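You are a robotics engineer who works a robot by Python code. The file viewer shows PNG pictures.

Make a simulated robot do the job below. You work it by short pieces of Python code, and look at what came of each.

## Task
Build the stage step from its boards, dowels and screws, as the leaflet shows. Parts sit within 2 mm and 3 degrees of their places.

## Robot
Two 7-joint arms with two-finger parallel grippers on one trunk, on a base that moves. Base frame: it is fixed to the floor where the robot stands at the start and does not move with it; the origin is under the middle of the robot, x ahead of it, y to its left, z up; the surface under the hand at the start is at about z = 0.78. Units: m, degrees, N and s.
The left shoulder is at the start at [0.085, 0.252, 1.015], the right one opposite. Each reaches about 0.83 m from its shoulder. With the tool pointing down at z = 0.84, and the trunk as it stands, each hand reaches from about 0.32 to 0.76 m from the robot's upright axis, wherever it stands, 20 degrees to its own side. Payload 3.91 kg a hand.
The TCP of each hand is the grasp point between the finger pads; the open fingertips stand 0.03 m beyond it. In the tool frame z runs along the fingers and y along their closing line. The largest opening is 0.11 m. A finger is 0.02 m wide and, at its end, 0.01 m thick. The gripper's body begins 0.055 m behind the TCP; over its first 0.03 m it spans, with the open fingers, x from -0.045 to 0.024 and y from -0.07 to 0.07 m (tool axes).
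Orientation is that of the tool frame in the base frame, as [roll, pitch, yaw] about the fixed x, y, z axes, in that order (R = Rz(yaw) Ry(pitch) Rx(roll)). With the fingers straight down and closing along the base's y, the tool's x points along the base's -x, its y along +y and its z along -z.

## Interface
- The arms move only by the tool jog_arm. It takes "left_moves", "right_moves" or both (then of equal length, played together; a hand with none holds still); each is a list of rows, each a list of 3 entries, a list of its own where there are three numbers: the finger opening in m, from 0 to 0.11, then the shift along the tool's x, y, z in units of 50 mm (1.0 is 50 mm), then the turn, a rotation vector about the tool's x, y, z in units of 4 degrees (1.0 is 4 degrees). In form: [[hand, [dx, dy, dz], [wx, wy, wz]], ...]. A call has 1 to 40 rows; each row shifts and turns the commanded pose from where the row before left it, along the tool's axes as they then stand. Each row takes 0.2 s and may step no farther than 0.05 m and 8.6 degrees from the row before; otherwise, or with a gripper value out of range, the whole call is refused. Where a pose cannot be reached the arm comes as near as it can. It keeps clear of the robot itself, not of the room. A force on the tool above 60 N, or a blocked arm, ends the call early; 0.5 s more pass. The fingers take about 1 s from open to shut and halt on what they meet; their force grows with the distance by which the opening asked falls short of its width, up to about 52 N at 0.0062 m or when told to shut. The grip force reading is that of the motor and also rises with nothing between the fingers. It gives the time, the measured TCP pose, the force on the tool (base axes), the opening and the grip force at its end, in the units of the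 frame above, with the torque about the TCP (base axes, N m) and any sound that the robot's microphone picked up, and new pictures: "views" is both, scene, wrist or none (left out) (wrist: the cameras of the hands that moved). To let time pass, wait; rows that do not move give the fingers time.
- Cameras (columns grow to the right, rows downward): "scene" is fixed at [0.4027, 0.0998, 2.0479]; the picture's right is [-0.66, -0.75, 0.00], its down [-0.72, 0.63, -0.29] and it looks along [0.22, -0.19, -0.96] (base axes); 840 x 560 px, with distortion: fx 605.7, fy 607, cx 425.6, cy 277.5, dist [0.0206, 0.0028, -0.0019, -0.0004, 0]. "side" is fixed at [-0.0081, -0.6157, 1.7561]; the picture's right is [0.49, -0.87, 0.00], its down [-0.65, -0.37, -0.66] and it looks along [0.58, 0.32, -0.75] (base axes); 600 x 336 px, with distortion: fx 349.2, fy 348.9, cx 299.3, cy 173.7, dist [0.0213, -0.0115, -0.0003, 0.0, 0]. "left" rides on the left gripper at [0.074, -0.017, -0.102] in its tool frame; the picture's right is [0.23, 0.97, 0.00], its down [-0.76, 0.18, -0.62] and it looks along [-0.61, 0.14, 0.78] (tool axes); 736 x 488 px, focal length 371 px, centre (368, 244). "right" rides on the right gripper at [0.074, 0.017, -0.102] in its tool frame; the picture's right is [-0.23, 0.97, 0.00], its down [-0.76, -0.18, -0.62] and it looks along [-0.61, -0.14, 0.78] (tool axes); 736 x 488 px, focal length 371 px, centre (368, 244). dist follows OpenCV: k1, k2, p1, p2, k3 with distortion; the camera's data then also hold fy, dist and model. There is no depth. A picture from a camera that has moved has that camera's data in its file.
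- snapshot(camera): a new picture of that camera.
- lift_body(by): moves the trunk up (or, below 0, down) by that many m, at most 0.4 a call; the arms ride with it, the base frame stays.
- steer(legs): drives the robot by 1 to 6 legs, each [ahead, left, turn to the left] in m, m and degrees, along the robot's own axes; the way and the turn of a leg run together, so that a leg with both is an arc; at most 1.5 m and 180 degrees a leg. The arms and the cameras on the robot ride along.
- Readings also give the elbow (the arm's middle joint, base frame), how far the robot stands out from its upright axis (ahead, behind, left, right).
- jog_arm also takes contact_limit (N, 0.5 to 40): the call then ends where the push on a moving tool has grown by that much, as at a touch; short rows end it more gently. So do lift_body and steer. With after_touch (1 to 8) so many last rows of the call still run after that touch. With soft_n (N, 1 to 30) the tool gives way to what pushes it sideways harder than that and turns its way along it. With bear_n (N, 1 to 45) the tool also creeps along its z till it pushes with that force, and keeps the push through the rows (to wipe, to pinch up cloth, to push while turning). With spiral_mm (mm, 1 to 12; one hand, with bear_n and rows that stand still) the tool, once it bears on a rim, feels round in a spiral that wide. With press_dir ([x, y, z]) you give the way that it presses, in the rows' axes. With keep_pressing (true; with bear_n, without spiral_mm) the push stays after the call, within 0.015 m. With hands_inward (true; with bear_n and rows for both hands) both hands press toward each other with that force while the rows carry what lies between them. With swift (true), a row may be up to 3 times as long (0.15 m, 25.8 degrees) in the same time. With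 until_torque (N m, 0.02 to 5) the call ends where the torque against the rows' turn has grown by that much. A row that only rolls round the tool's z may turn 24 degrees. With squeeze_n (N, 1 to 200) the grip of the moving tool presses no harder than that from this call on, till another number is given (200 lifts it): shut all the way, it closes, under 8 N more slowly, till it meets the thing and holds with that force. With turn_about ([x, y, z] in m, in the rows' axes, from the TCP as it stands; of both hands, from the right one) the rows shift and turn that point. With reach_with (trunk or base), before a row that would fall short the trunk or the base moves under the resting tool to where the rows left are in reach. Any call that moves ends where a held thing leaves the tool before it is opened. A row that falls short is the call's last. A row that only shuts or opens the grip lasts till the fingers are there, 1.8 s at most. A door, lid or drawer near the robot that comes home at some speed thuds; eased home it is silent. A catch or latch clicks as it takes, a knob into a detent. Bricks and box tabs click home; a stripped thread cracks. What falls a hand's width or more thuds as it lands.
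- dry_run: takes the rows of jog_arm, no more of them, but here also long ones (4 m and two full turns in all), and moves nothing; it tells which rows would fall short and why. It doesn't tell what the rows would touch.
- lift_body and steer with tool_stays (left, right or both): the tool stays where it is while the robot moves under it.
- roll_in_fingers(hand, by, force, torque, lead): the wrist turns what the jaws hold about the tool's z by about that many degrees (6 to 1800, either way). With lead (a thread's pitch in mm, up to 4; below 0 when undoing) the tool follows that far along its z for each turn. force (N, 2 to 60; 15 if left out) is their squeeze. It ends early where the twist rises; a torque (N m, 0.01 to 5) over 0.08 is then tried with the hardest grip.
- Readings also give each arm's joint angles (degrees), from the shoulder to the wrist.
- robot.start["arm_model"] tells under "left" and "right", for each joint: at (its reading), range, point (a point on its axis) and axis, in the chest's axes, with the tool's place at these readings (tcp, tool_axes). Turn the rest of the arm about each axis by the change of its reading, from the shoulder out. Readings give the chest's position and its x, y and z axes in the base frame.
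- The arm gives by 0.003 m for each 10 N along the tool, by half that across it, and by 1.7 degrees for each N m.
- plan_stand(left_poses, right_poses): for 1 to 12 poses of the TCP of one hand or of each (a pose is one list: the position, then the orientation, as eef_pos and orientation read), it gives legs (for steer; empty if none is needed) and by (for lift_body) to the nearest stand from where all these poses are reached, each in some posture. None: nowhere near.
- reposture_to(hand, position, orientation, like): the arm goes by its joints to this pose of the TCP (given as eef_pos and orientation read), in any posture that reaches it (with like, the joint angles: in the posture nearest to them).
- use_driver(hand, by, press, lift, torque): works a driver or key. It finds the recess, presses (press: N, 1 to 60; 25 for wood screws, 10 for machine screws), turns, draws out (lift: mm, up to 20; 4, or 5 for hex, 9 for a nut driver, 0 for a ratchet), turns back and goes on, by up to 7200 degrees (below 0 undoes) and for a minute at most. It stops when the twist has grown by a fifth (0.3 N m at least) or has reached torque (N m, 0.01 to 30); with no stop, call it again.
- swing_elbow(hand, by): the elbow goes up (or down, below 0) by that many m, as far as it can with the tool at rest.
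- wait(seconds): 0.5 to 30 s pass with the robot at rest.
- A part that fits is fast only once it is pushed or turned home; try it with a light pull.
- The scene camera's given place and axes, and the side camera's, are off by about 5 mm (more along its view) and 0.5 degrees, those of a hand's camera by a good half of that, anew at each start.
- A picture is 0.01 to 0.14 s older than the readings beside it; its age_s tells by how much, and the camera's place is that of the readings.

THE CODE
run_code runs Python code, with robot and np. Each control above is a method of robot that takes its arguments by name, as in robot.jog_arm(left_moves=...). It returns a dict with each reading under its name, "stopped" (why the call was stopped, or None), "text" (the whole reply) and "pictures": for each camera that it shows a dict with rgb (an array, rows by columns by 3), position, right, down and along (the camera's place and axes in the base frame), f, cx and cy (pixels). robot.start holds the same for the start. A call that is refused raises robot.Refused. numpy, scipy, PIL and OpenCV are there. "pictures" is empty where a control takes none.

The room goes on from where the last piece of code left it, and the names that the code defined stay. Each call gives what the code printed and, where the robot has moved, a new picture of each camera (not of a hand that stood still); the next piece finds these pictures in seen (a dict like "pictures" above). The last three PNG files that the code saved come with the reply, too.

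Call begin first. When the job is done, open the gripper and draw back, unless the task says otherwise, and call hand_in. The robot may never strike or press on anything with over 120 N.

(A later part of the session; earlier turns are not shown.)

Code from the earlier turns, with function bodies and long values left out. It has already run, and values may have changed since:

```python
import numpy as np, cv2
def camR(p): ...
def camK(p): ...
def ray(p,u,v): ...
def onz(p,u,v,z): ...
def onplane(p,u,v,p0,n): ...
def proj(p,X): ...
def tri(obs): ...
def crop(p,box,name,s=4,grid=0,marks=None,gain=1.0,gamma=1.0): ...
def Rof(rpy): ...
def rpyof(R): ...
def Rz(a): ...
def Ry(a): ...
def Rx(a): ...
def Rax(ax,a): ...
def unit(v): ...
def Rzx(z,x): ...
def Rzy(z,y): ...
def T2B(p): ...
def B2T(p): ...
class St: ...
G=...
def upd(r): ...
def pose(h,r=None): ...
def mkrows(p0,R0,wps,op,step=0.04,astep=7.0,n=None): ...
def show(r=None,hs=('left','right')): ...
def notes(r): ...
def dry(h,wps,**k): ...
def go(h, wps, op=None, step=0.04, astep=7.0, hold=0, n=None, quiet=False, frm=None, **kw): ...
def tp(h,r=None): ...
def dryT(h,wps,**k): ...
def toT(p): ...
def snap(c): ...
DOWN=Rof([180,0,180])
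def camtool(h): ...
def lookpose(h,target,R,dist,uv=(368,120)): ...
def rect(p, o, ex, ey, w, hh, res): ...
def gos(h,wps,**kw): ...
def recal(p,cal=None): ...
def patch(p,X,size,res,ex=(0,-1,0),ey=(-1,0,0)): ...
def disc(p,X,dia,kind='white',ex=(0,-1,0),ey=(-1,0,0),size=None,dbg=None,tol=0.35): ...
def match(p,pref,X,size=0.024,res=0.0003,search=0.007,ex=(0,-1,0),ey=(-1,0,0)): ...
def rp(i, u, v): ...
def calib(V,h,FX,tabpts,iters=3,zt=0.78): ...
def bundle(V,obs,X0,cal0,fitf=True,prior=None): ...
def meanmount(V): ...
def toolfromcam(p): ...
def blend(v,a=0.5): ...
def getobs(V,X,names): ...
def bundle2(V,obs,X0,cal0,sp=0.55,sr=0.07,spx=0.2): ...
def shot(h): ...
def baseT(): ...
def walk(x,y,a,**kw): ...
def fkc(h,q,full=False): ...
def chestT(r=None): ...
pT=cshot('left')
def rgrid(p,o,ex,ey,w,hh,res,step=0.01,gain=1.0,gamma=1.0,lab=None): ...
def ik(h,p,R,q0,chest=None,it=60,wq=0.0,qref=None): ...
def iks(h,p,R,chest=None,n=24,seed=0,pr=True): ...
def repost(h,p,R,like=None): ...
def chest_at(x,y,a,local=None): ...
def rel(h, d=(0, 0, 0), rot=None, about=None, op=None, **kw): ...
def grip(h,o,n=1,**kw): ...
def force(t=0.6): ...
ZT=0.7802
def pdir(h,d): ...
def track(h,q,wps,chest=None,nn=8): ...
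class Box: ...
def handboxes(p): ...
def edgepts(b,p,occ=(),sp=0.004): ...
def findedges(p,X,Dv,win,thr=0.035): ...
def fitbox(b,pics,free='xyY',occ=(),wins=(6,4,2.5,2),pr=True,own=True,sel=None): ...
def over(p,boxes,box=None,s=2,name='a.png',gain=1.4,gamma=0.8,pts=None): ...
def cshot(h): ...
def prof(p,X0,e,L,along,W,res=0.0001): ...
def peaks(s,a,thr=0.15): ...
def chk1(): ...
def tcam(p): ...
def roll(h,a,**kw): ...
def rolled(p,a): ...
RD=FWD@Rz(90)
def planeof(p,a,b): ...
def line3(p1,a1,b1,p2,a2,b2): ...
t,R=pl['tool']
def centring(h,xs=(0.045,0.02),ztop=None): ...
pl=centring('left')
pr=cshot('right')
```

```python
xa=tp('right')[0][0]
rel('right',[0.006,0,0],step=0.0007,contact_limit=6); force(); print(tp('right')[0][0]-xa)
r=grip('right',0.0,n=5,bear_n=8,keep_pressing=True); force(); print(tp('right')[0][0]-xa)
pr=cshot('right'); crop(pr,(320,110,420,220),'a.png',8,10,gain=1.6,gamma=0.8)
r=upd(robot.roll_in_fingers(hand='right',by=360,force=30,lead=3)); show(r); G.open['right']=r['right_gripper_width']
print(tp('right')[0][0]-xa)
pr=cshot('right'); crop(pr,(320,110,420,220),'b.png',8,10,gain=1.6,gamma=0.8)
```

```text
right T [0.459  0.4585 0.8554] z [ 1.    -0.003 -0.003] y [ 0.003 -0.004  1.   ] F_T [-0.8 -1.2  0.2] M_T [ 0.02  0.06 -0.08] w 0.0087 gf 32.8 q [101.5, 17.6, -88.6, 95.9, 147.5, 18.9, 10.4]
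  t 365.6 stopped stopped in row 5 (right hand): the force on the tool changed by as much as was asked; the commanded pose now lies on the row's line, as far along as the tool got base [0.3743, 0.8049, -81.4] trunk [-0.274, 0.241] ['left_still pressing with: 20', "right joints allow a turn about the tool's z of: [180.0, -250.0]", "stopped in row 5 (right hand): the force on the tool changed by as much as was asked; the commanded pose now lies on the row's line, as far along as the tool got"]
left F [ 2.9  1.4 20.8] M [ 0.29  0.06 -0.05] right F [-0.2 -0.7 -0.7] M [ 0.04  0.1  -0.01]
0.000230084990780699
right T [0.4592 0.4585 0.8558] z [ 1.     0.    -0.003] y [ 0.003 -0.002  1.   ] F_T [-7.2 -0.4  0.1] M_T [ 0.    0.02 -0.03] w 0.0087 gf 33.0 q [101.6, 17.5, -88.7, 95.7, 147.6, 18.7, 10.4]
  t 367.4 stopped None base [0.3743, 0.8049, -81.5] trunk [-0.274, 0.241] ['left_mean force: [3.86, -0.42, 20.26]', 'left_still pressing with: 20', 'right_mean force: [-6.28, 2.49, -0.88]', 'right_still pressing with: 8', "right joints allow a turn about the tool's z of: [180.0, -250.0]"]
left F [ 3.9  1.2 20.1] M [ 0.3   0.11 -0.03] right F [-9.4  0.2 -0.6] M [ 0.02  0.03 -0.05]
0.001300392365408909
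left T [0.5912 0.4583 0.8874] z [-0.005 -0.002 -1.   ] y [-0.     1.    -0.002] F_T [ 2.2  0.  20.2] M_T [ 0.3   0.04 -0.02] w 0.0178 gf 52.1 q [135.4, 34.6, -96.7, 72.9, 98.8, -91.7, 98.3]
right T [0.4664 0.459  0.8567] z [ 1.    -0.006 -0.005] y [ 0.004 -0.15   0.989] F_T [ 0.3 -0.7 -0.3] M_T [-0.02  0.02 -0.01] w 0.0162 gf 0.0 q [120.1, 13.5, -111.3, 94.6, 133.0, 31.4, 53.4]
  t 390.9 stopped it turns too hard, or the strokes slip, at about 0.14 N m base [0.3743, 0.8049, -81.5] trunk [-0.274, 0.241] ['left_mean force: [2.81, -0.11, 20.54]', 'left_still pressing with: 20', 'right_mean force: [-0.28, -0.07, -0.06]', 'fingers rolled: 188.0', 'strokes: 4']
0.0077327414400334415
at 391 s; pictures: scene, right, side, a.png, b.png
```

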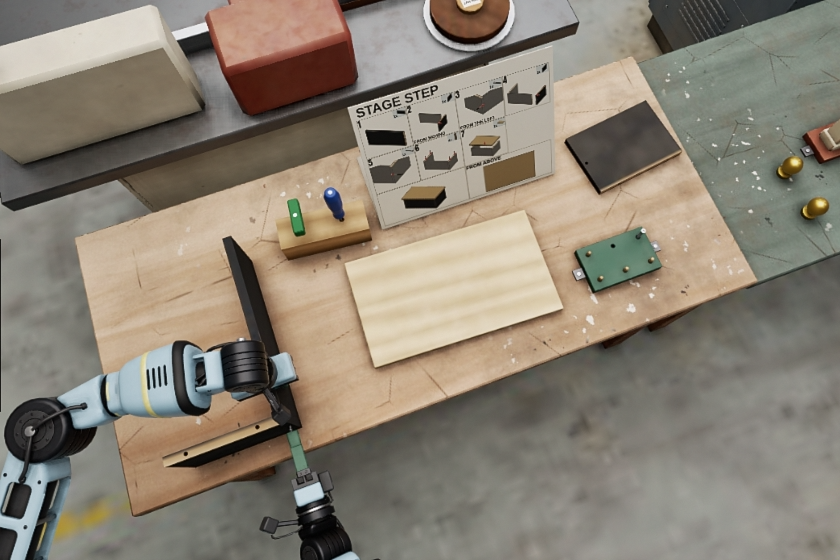

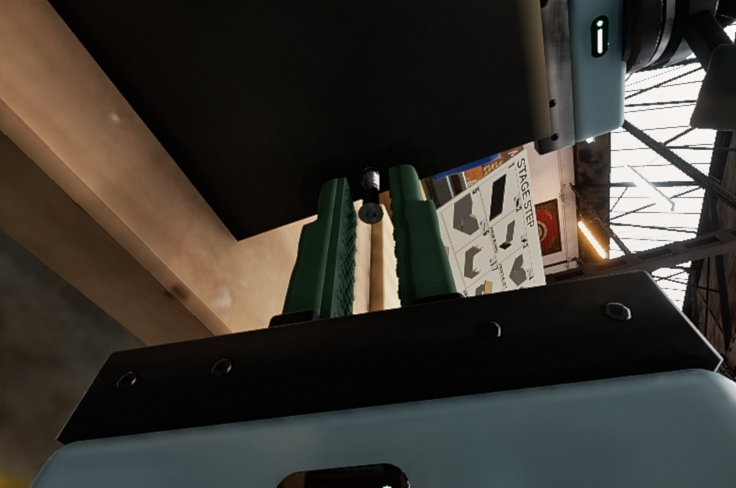

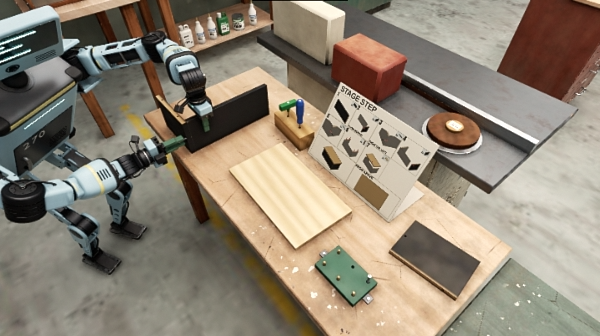

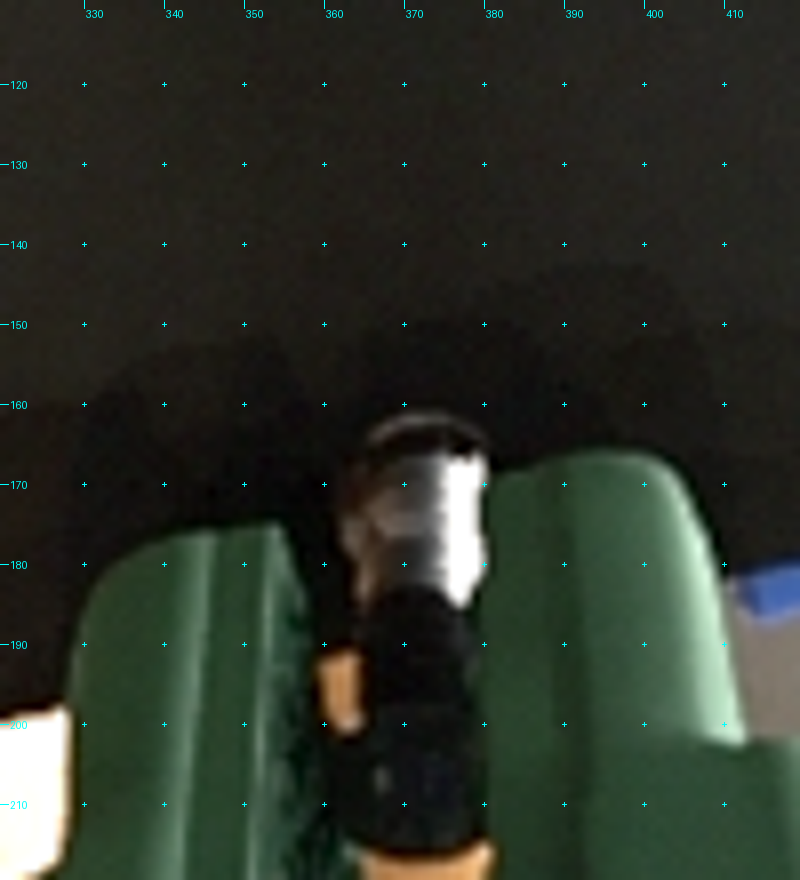

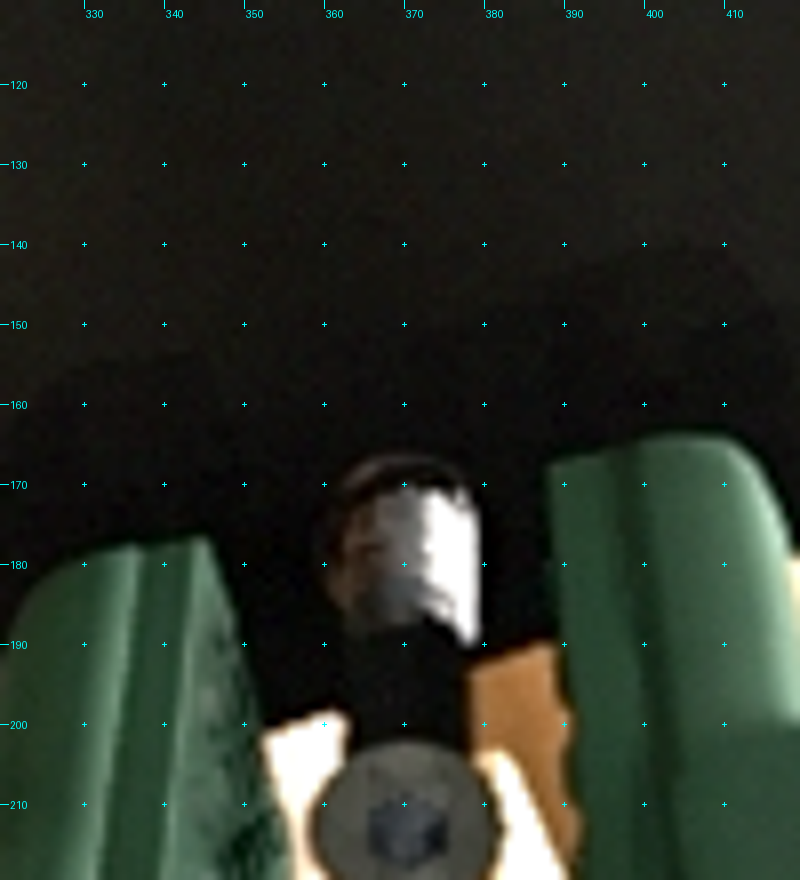

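```python
grip('right',0.0,n=3,squeeze_n=20); force()
rel('right',[-0.002,0,0],step=0.0005,contact_limit=4); force()
rel('right',[0.001,0,0]); 
grip('right',0.03,n=2)
rel('right',[-0.05,0,0],step=0.01,hold=2)
pr=cshot('right'); crop(pr,(320,70,420,180),'b.png',8,10,gain=1.6,gamma=0.8)
pl=cshot('left'); crop(pl,(340,0,600,200),'a.png',4,20,gain=1.5,gamma=0.8)
```

```text
right T [0.4661 0.4587 0.8565] z [ 1.    -0.005 -0.003] y [ 0.003 -0.146  0.989] F_T [-0.5 -1.   1.1] M_T [-0.05 -0.04 -0.02] w 0.0087 gf 21.8 q [119.9, 13.5, -111.3, 94.6, 132.7, 31.6, 53.3]
  t 392.1 stopped None base [0.3743, 0.8049, -81.5] trunk [-0.274, 0.241] ['left_mean force: [2.89, 0.11, 20.37]', 'left_still pressing with: 20', 'right_mean force: [-0.12, -0.06, 0.45]', "right joints allow a turn about the tool's z of: [170.0, -260.0]"]
left F [ 2.7  1.2 20.3] M [ 0.27  0.03 -0.03] right F [-0.4 -1.   0.6] M [-0.02 -0.02 -0.06]
right T [0.466  0.4588 0.8564] z [ 1.    -0.005 -0.003] y [ 0.003 -0.146  0.989] F_T [ 3.3 -1.1  0. ] M_T [-0.01 -0.01 -0.01] w 0.0087 gf 22.1 q [119.9, 13.6, -111.2, 94.7, 132.6, 31.5, 53.3]
  t 393.8 stopped None base [0.3743, 0.8049, -81.4] trunk [-0.274, 0.241] ['left_still pressing with: 20', "right joints allow a turn about the tool's z of: [170.0, -260.0]"]
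left F [ 1.5  1.3 20.9] M [0.27 0.02 0.  ] right F [ 4.5 -0.8 -0. ] M [-0.02 -0.03  0.03]
right T [0.466  0.459  0.8565] z [ 1.    -0.005 -0.003] y [ 0.003 -0.146  0.989] F_T [ 3.1 -0.5  0. ] M_T [-0.01  0.02 -0.02] w 0.0087 gf 22.1 q [119.9, 13.6, -111.2, 94.7, 132.7, 31.5, 53.2]
  t 394.6 stopped None base [0.3743, 0.8049, -81.5] trunk [-0.274, 0.241] ['left_still pressing with: 20', "right joints allow a turn about the tool's z of: [170.0, -260.0]"]
right T [0.4644 0.4586 0.8554] z [ 1.    -0.005 -0.003] y [ 0.003 -0.146  0.989] F_T [ 0.1  0.3 -0.2] M_T [-0.07  0.02 -0.01] w 0.0298 gf 0.0 q [119.9, 13.7, -111.2, 94.9, 132.6, 31.5, 53.2]
  t 395.4 stopped None base [0.3743, 0.8049, -81.5] trunk [-0.274, 0.241] ['left_mean force: [2.74, 0.22, 20.7]', 'left_still pressing with: 20', 'right_mean force: [0.56, -0.51, -0.2]', "right joints allow a turn about the tool's z of: [170.0, -260.0]"]
right T [0.414  0.4583 0.857 ] z [ 1.    -0.008 -0.003] y [ 0.002 -0.146  0.989] F_T [0.  0.  0.3] M_T [-0.02 -0.01  0.02] w 0.0298 gf 0.1 q [121.3, 21.4, -113.3, 105.2, 132.3, 34.4, 51.2]
  t 397.0 stopped None base [0.3743, 0.8049, -81.5] trunk [-0.274, 0.241] ['left_mean force: [2.79, -0.12, 20.19]', 'left_still pressing with: 20', 'right_mean force: [0.21, 0.15, 0.11]', "right joints allow a turn about the tool's z of: [170.0, -250.0]"]
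at 397 s; pictures: scene, right, side, b.png, a.png
```

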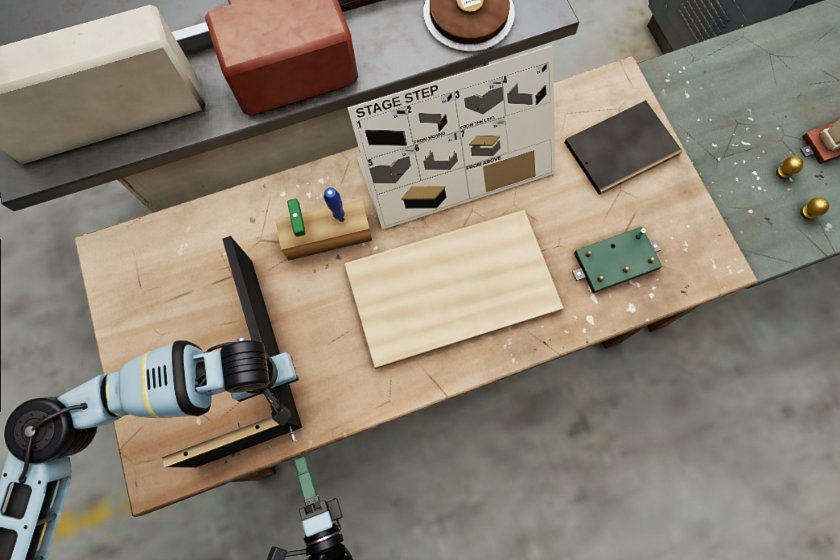

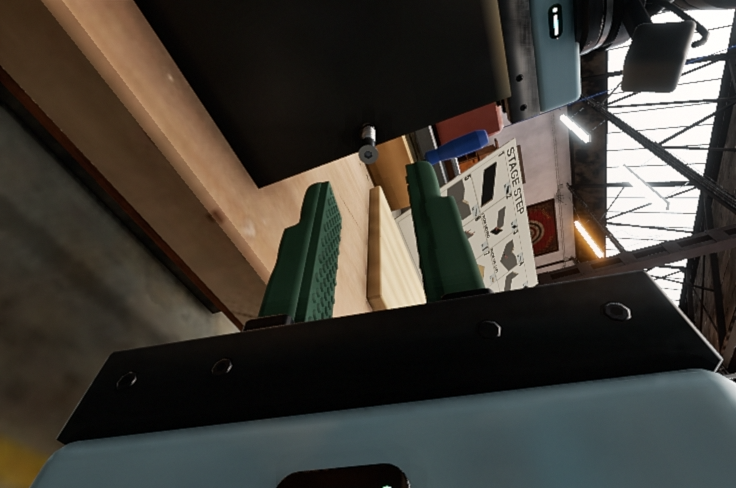

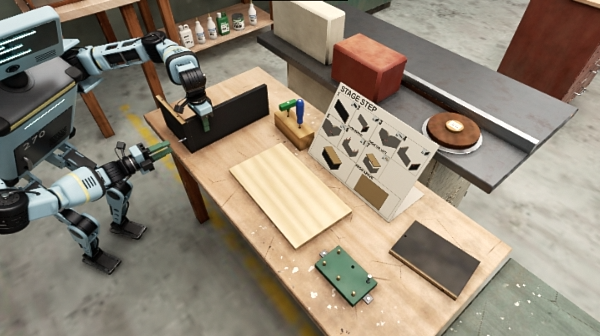

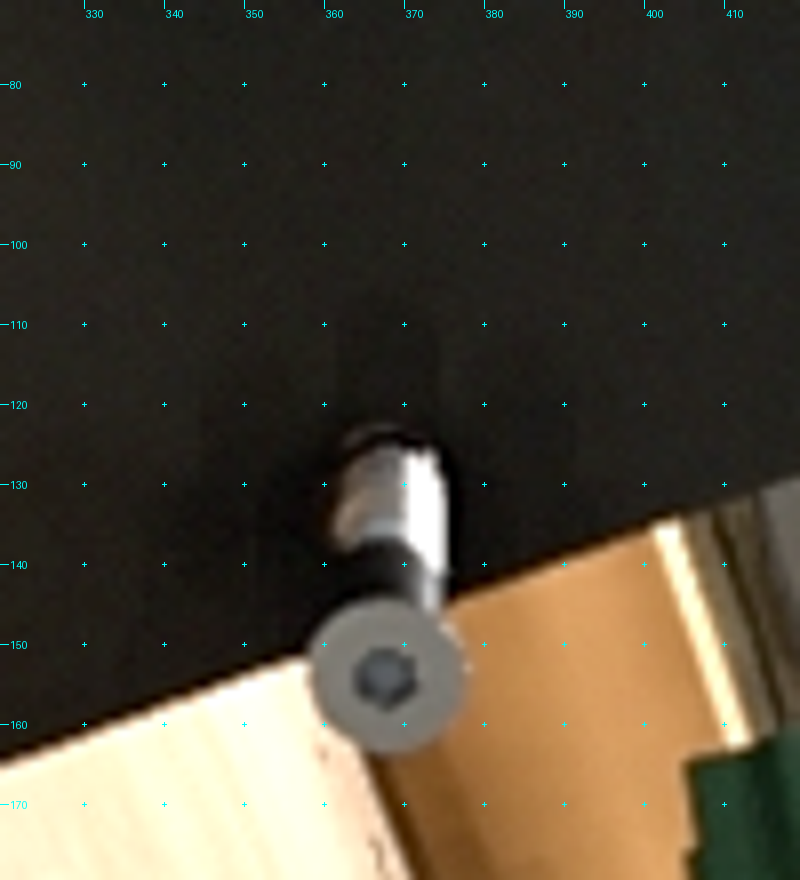

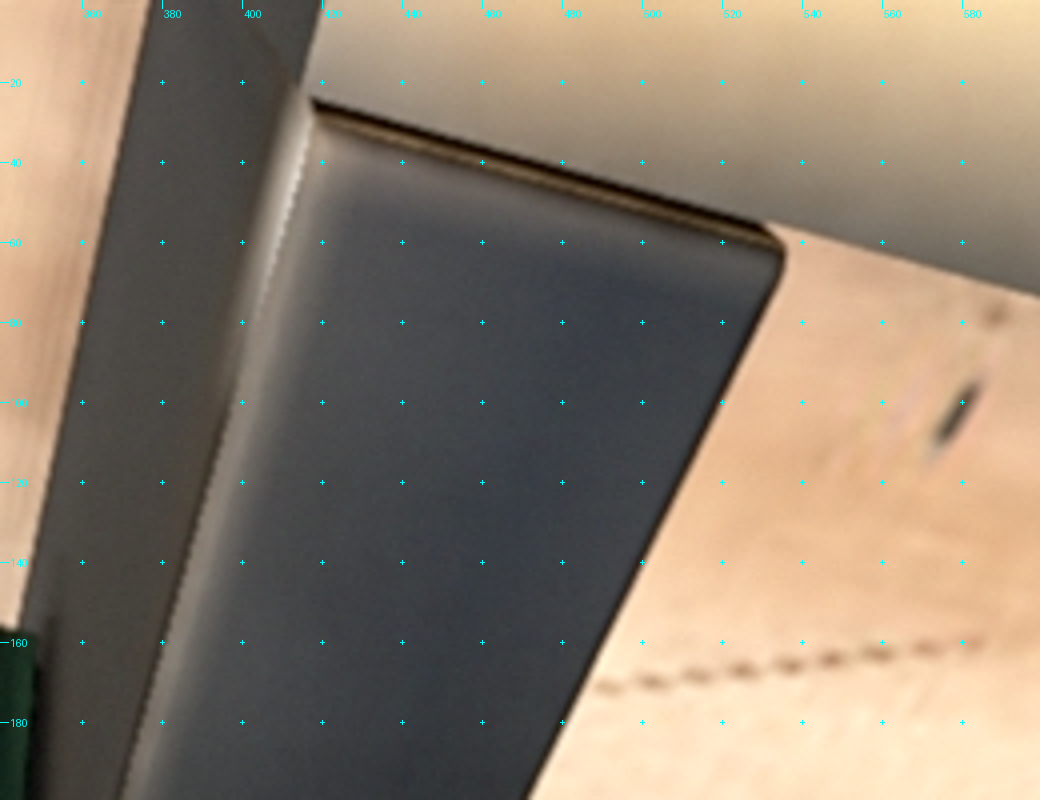

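```python
def unload(h,target=1.5,maxit=5):
    for i in range(maxit):
        F=force()[h][0]
        if F[2]<target: break
        rel(h,[0,0,min(0.004,max(0.0006,F[2]*0.00025))],hold=1,quiet=True)
unload('left')
grip('left',0.023,n=3); grip('left',0.05,n=2)
rel('left',[0,0,0.15],step=0.02)
gos('left',[([0.50,0.62,1.04],Rz(-50)@DOWN)])
gos('right',[([0.33,0.45,0.87],RD)])
walk(-0.08,0.86,-60)
o=iks('right',[0.0,0.40,1.03],Rz(-60)@DOWN)
like=[q for q,el,m in o if q[0]>90 and q[5]<0][0]
repost('right',[0.0,0.40,1.03],Rz(-60)@DOWN,like)
```

```text
left F [ 2.4  1.  20.5] M [ 0.3   0.02 -0.02] right F [0.2 0.2 0.2] M [-0.04 -0.01  0.03]
left F [ 1.9  0.2 11.9] M [0.18 0.   0.  ] right F [-0.2 -0.  -0.1] M [-0.03 -0.02  0.02]
left F [1.5 0.5 8.3] M [ 0.11 -0.03  0.01] right F [ 0.1  0.1 -0.2] M [-0.02  0.05  0.01]
left F [0.9 2.1 3.5] M [ 0.1  -0.01 -0.02] right F [-0.1  0.2 -0. ] M [0.02 0.03 0.01]
left F [0.6 1.4 2.6] M [ 0.08 -0.    0.02] right F [-0.1 -0.2  0.2] M [ 0.01 -0.01  0.01]
left T [0.5907 0.4585 0.8868] z [-0.003  0.    -1.   ] y [-0.  1.  0.] F_T [-0.2 -0.1  0.6] M_T [-0.    0.01 -0.02] w 0.023 gf 0.0 q [135.4, 34.6, -96.4, 73.3, 98.6, -92.0, 98.6]
  t 403.9 stopped None base [0.3743, 0.8049, -81.5] trunk [-0.273, 0.241] ['left_mean force: [0.42, -0.09, 1.09]', 'right_mean force: [-0.19, 0.03, -0.08]', "left joints allow a turn about the tool's z of: [270.0, -70.0]"]
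left T [0.5907 0.4585 0.8869] z [-0.003  0.    -1.   ] y [-0.  1.  0.] F_T [ 0.3 -0.7 -1.1] M_T [0.01 0.01 0.  ] w 0.0499 gf 0.1 q [135.4, 34.6, -96.4, 73.3, 98.6, -92.0, 98.6]
  t 404.9 stopped None base [0.3743, 0.8049, -81.5] trunk [-0.273, 0.241] ['left_mean force: [0.02, 0.0, 0.26]', 'right_mean force: [0.22, -0.18, -0.07]', "left joints allow a turn about the tool's z of: [270.0, -70.0]"]
left T [0.5895 0.4592 1.0374] z [-0.003  0.    -1.   ] y [-0.  1.  0.] F_T [-0.   0.9  0.6] M_T [-0.02 -0.03  0.01] w 0.0499 gf 0.1 q [146.4, 28.3, -90.6, 59.6, 102.2, -107.7, 93.4]
  t 407.1 stopped None base [0.3743, 0.8049, -81.5] trunk [-0.273, 0.241] ["left joints allow a turn about the tool's z of: [260.0, -80.0]"]
left T [0.502  0.6183 1.0408] z [-0.001  0.004 -1.   ] y [0.768 0.64  0.002] F_T [-0.2  0.2  0.2] M_T [ 0.01 -0.03 -0.02] w 0.0499 gf 0.1 q [150.8, 51.2, -83.3, 108.7, 115.1, -109.4, 72.9]
  t 409.1 stopped None base [0.3743, 0.8049, -81.5] trunk [-0.273, 0.241] ["left joints allow a turn about the tool's z of: [240.0, -100.0]"]
right T [0.3311 0.4479 0.8701] z [ 1.    -0.     0.002] y [-0.002 -0.003  1.   ] F_T [-0.1 -1.3  0. ] M_T [0.01 0.   0.01] w 0.0298 gf 0.0 q [124.9, 35.5, -117.5, 119.2, 126.7, 35.1, 44.8]
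  t 410.6 stopped None base [0.3743, 0.8049, -81.5] trunk [-0.273, 0.241] ["right joints allow a turn about the tool's z of: [180.0, -240.0]"]
base [ -0.0775   0.8518 -60.6   ] None []
   q [ 153.   39.  -87.  110.  -62.  101. -106.] elbow [-0.3   0.35  1.15] margin 14
   q [ 153.   39.  -87.  110.  118. -101.   74.] elbow [-0.3   0.35  1.15] margin 14
   q [-16. 141.  80. 110. 123. -94.  69.] elbow [-0.31  0.37  1.18] margin 6
   q [ -16.  142.   79.  110.  -57.   93. -111.] elbow [-0.31  0.38  1.19] margin 5
right T [0.0002 0.3983 1.03  ] z [-0.002 -0.001 -1.   ] y [ 0.866  0.5   -0.002] F_T [-0.6 -0.6 -0.1] M_T [ 0.02  0.01 -0.01] w 0.0298 gf 0.0 q [154.4, 39.3, -89.3, 110.2, 118.5, -99.9, 73.4]
  t 417.0 stopped None base [0.2327, 0.823, -81.6] trunk [-0.274, 0.24] []
at 417 s; pictures: scene, right, left, side
```

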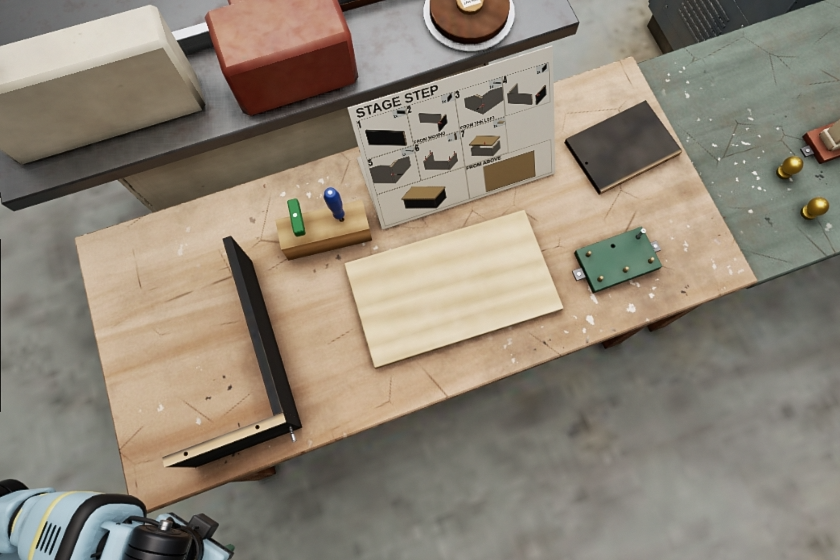

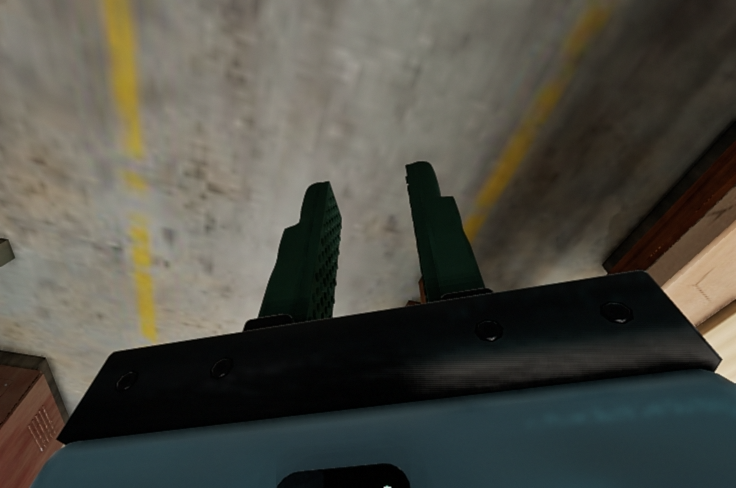

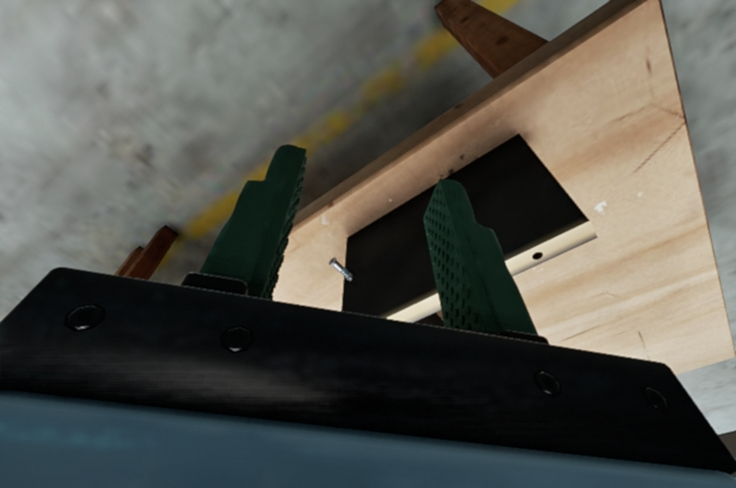

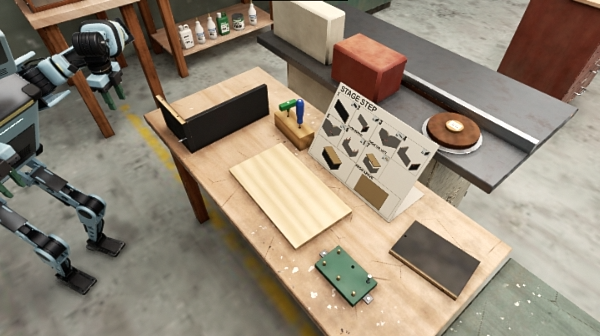

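```python
walk(-0.08,0.86,0)
walk(-0.08,0.47,25)
walk(0.14,0.47,25)
gos('right',[([0.72,0.33,1.06],Rz(0)@Ry(-10)@DOWN),([0.80,0.33,1.03],Rz(-6)@Ry(-10)@DOWN)],op=0.05,step=0.03,hold=3)
pk1=cshot('right')
gos('right',[([0.74,0.32,0.97],Rz(-6)@Ry(-35)@DOWN)],step=0.03,hold=3)
pk2=cshot('right')
crop(pk1,(180,60,500,300),'a.png',4,20)
crop(pk2,(180,60,500,320),'b.png',4,20)
```

```text
base [-0.0788  0.865   0.    ] None []
base [-0.0814  0.4682 24.8   ] None []
base [ 0.1448  0.4703 25.2   ] None []
right T [0.8003 0.3285 1.0309] z [ 0.176 -0.018 -0.984] y [ 0.103  0.995 -0.   ] F_T [-0.  -0.4 -0.1] M_T [-0.02  0.02  0.03] w 0.05 gf 0.2 q [154.9, 59.4, -96.1, 91.3, 96.6, -104.7, 61.8]
  t 430.9 stopped None base [0.3041, 0.3871, 4.2] trunk [-0.276, 0.238] ['left_mean force: [0.18, 0.33, 0.05]', 'right_mean force: [0.15, -0.37, -0.4]', "right joints allow a turn about the tool's z of: [110.0, -230.0]"]
right T [0.7391 0.3222 0.9716] z [ 0.566 -0.06  -0.822] y [ 0.104  0.995 -0.001] F_T [-0.5  1.   0.3] M_T [ 0.03  0.   -0.01] w 0.05 gf 0.0 q [152.4, 73.8, -97.7, 128.7, 72.9, -96.3, 81.8]
  t 432.3 stopped None base [0.3041, 0.3871, 4.2] trunk [-0.276, 0.238] ['left_mean force: [0.02, -0.22, -0.17]', 'right_mean force: [-0.4, 0.44, -0.35]', "right joints allow a turn about the tool's z of: [90.0, -250.0]"]
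at 432 s; pictures: scene, right, left, side, a.png, b.png
```

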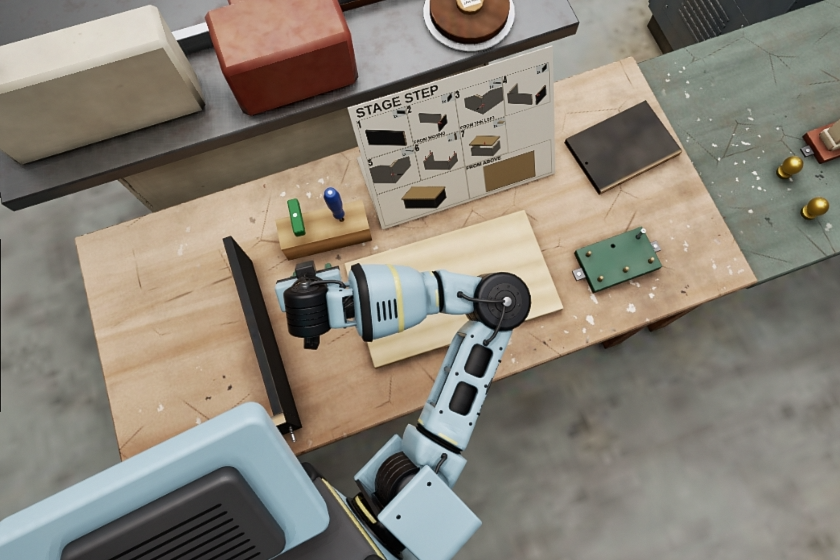

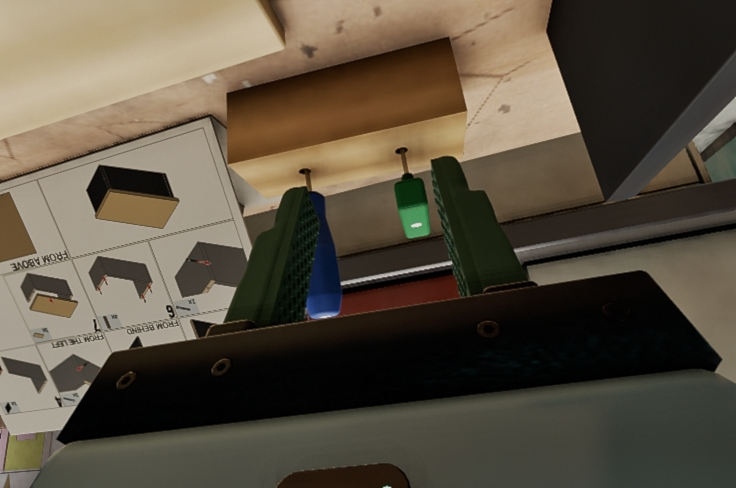

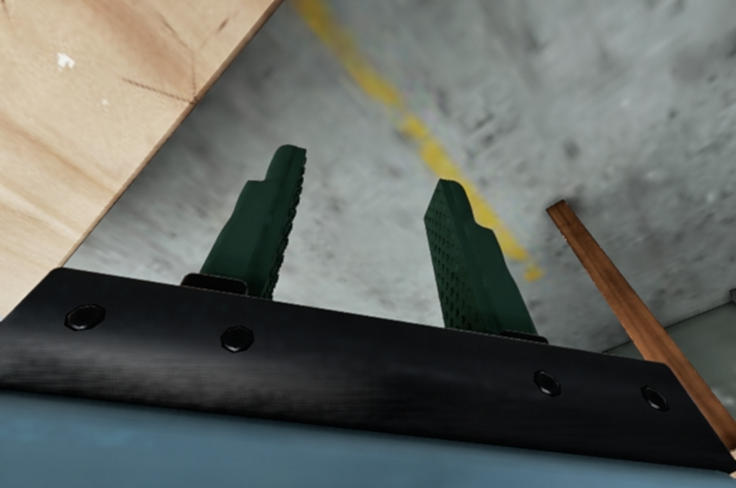

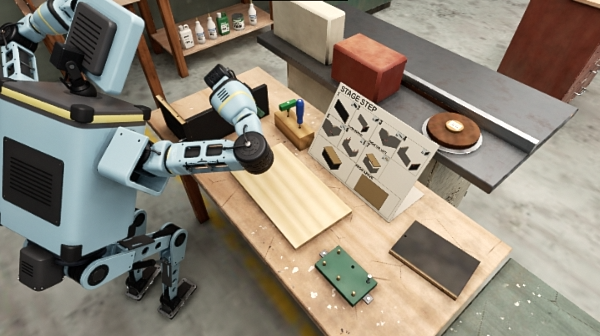

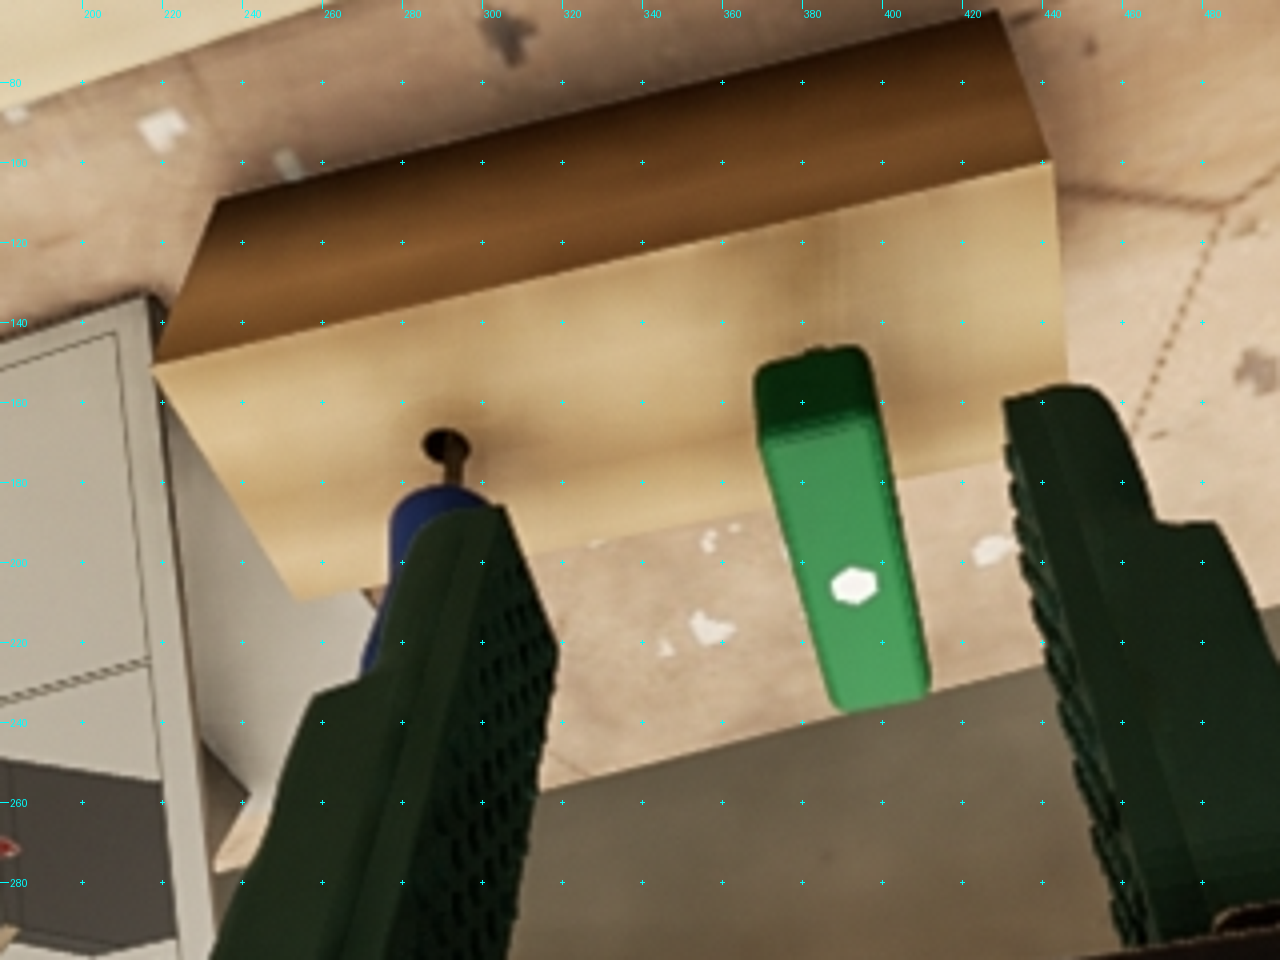

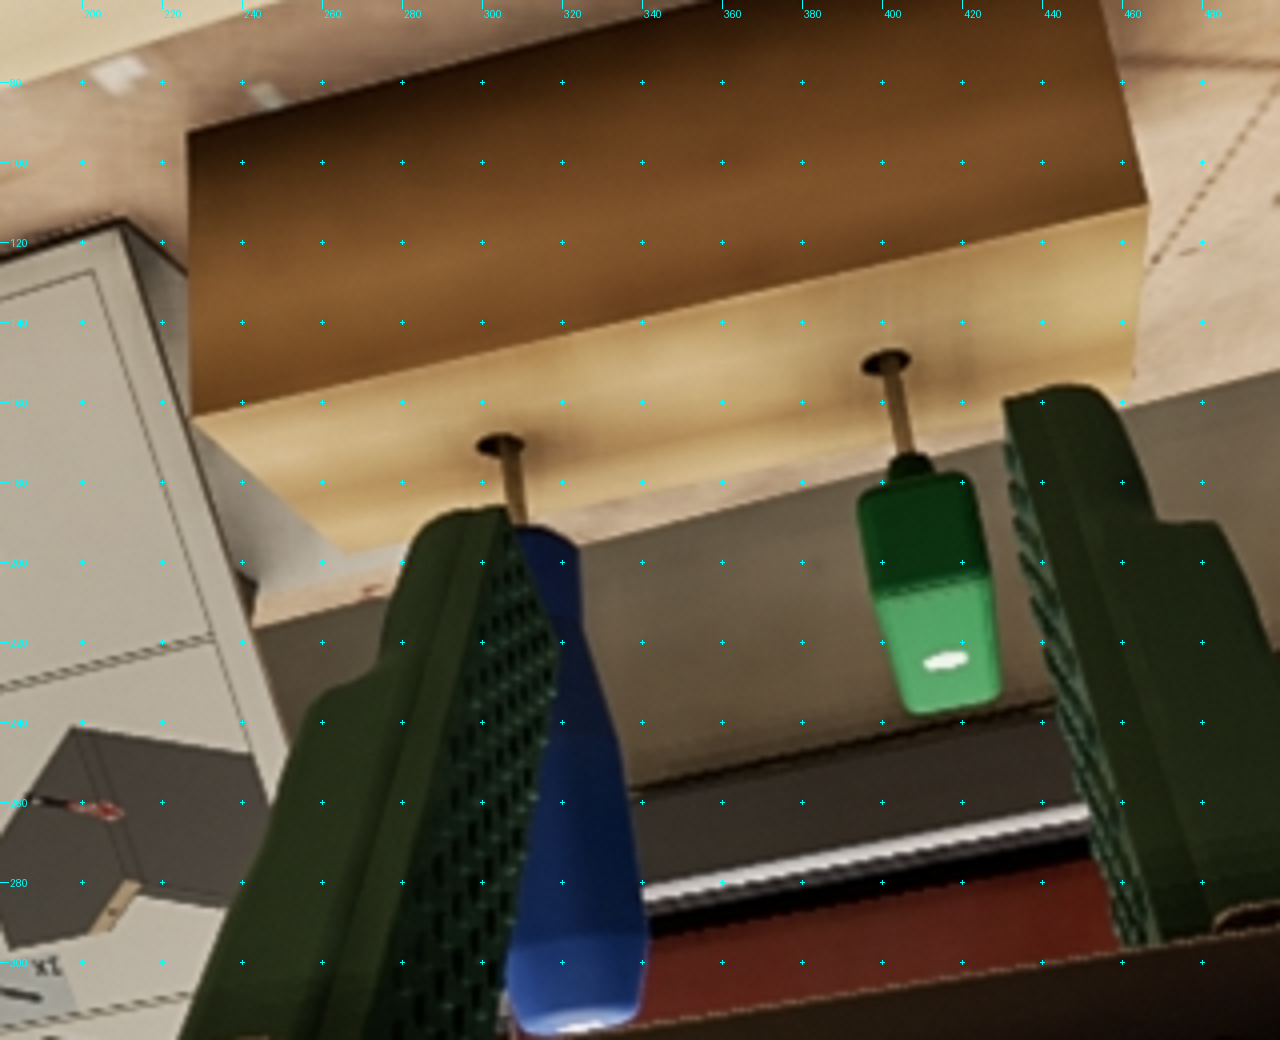

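```python
KD=tri([(pk1,392.8,205.6),(pk2,415.8,224.5),(pT,357,247.5)]); print('dot',KD)
BK=fitbox(Box([0.07,0.188,0.07],[0.888,0.277,ZT+0.035],Rz(-5.9)),[pk1,pk2,pT],'xyzYabc')
zb=BK.c[2]+BK.d[2]/2
KH=onz(pk2,400.8,150,zb); print('key hole',KH,onz(pT,364,188.5,zb),'blue hole',onz(pk2,304.5,170.5,zb),onz(pk1,291,170.7,zb))
print('blue top',tri([(pk2,324,316.5),(pT,277,298)]))
print('shaft',tri([(pk2,405.5,173),(pT,362.5,207.5)]))
HB=fitbox(Box([0.075,0.018,0.022],KD[0]-[0,0,0.011],Rz(-3)),[pk1,pk2,pT],'xyzYRPabc',wins=(6,4,3,2))
over(pk1,[BK,HB],(180,60,500,300),4,'a.png',1,1); over(pk2,[BK,HB],(180,60,500,320),4,'b.png',1,1)
```

```text
dot (array([0.896 , 0.3198, 0.9159]), [0.0006462989058440936, 0.0012028941274630273, 0.0010352318786868988])
Box d [0.0698 0.1897 0.0694] c [0.8867 0.2771 0.8172] rpy [ 0.   0.  -5.9] n 326 med 0.10 inl 0.88 sd {'x': 0.04, 'y': 0.03, 'z': 0.03, 'Y': 0.01, 'a': 0.06, 'b': 0.05, 'c': 0.03}
key hole [0.8908 0.3193 0.8519] [0.8866 0.3217 0.8519] blue hole [0.882  0.2353 0.8519] [0.8817 0.2347 0.8519]
blue top (array([0.9042, 0.2317, 0.9745]), [0.0009796665042143312, 0.0009796665042147276])
shaft (array([0.8974, 0.3189, 0.8696]), [0.0005089403028497664, 0.0005089403028500646])
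Box d [0.0737 0.0207 0.0213] c [0.8961 0.3198 0.9037] rpy [-0.82  0.94 -5.87] n 156 med 0.12 inl 0.93 sd {'x': 0.08, 'y': 0.03, 'z': 0.06, 'Y': 0.04, 'R': 0.1, 'P': 0.12, 'a': 0.2, 'b': 0.04, 'c': 0.08}
at 432 s; pictures: a.png, b.png
```

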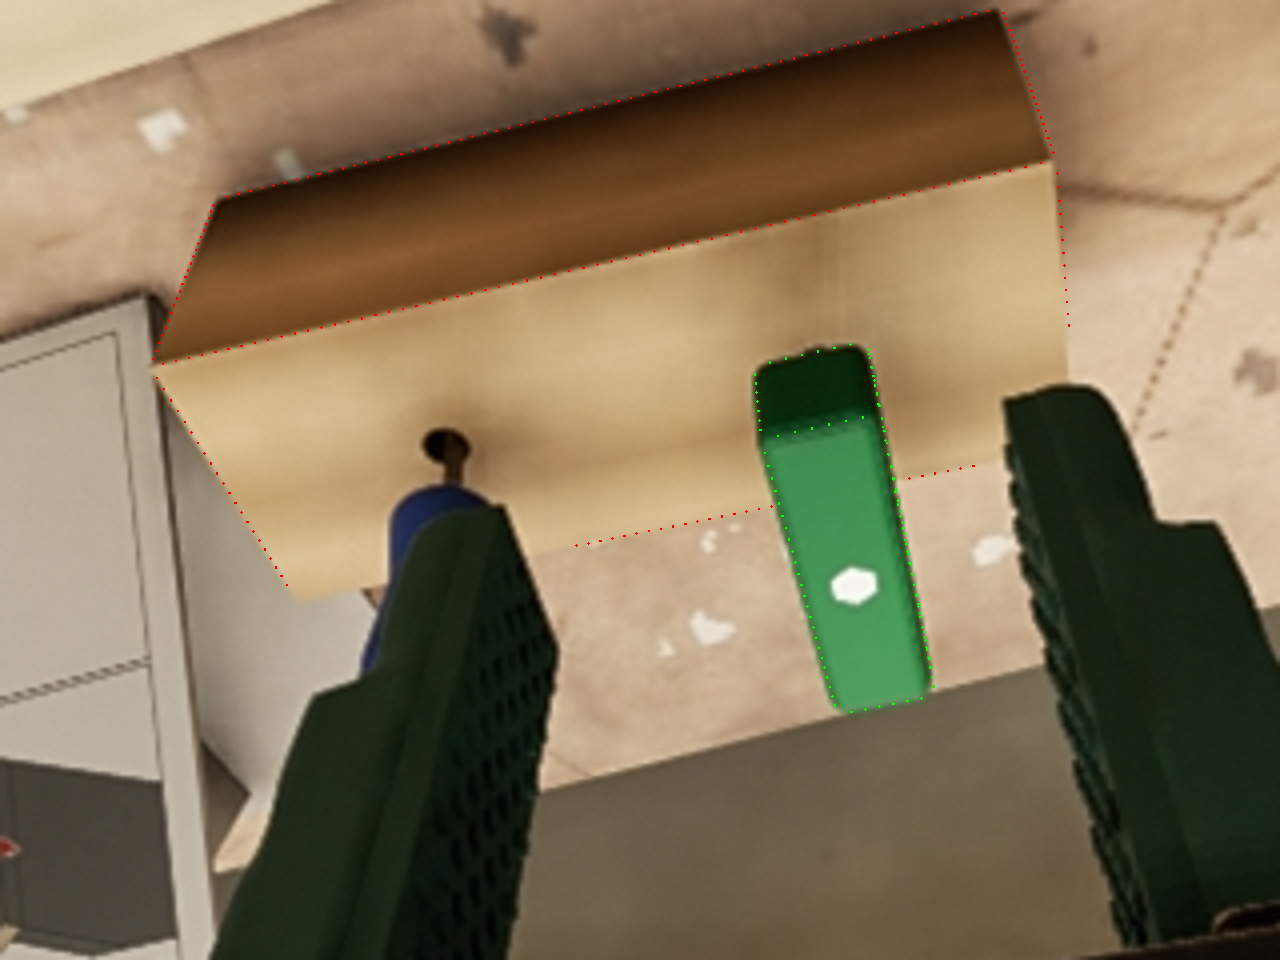

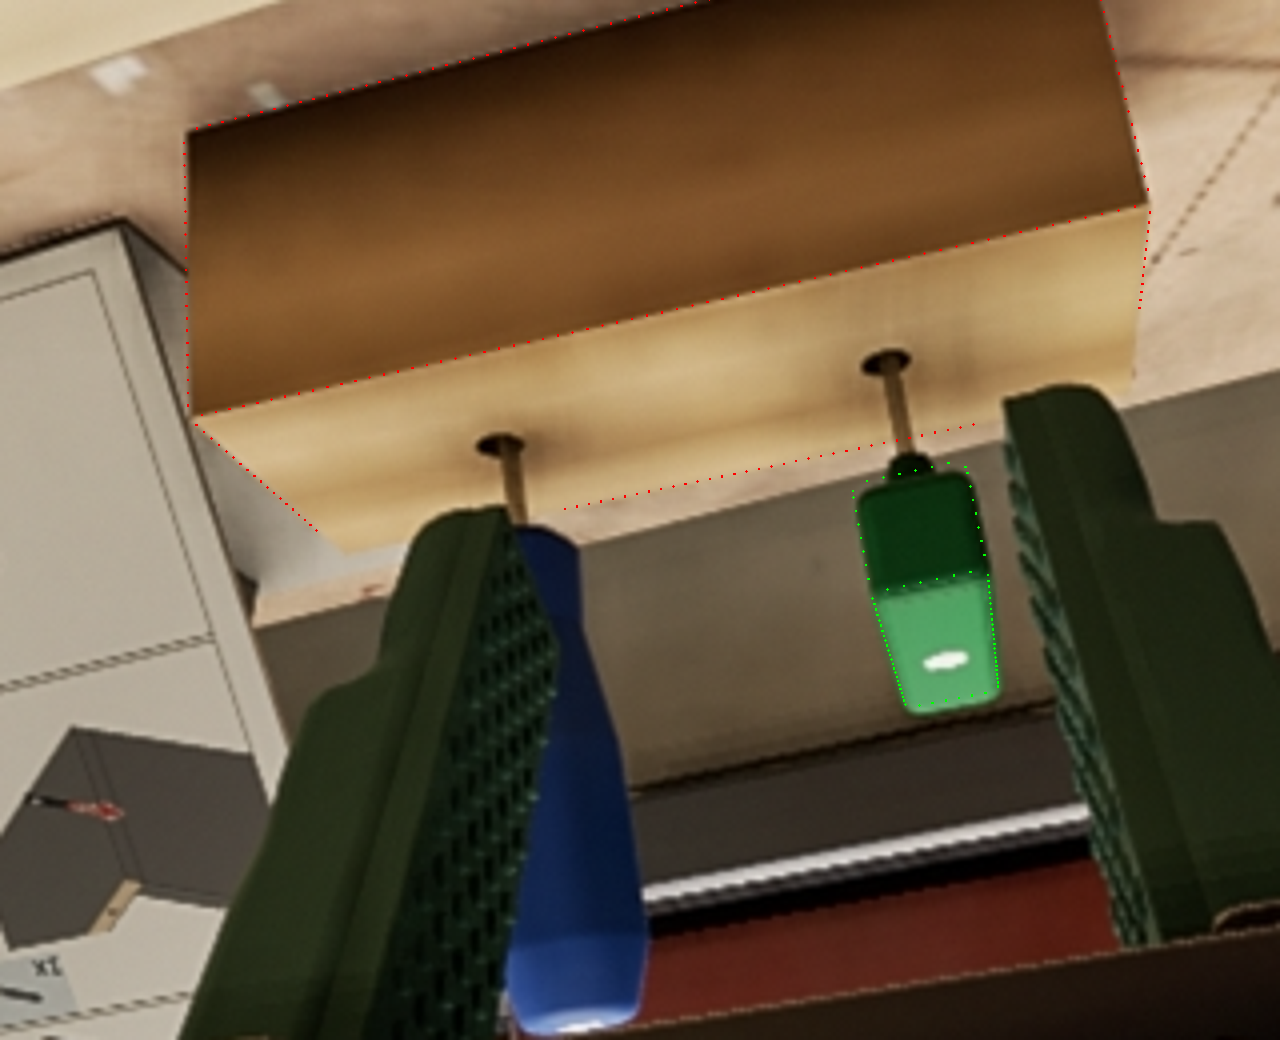

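```python
RK=Ry(1.3)@Rz(-5.9)@DOWN
KC=np.array([0.8958,0.3198,0.9045])
print(dryT('right',[([0.85,0.325,1.02],RK),(KC+[0.002,0.003,0.10],RK),(KC,RK),(KC+[0,0,0.11],RK)],step=0.03,astep=8))
gos('right',[([0.83,0.325,1.02],RK),(KC+[0.001,0.002,0.07],RK)],op=0.042,step=0.02,hold=2)
pk3=cshot('right')
go('right',[(KC,RK)],step=0.006,contact_limit=3,hold=2)
pk4=cshot('right')
HB2=fitbox(HB,[pk3,pk4],'xyzYRP'); t,R=pk4['tool']; print('in tool',R.T@(HB2.c-t))
over(pk4,[HB2],(250,60,500,320),4,'a.png',1.2,.9)
```

```text
every row is in reach
right T [0.8972 0.3194 0.9741] z [-0.023 -0.001 -1.   ] y [ 0.103  0.995 -0.003] F_T [-0.7 -0.2 -0.1] M_T [ 0.02 -0.02  0.01] w 0.042 gf 0.0 q [142.7, 45.7, -94.9, 54.0, 96.1, -104.8, 39.4]
  t 435.0 stopped None base [0.3041, 0.3871, 4.2] trunk [-0.276, 0.238] ['left_mean force: [0.44, 0.35, 0.01]', 'right_mean force: [0.71, 0.21, -0.05]', "right joints allow a turn about the tool's z of: [130.0, -210.0]"]
right T [0.8961 0.3213 0.9052] z [-0.021  0.    -1.   ] y [ 0.103  0.995 -0.002] F_T [-0.3  0.7 -0.4] M_T [ 0.02  0.02 -0.01] w 0.042 gf 0.1 q [136.1, 49.1, -95.7, 60.5, 95.7, -97.0, 42.2]
  t 438.3 stopped None base [0.3041, 0.3871, 4.2] trunk [-0.276, 0.238] ['left_mean force: [-0.35, -0.01, -0.08]', 'right_mean force: [0.05, -0.3, -0.22]', "right joints allow a turn about the tool's z of: [130.0, -210.0]"]
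Box d [0.0737 0.0207 0.0213] c [0.8947 0.3205 0.9069] rpy [-1.25  2.44 -6.18] n 83 med 0.19 inl 0.98 sd {'x': 0.07, 'y': 0.03, 'z': 0.15, 'Y': 0.06, 'R': 0.12, 'P': 0.15}
in tool [ 0.0015 -0.0011 -0.0014]
at 438 s; pictures: scene, right, side, a.png
```

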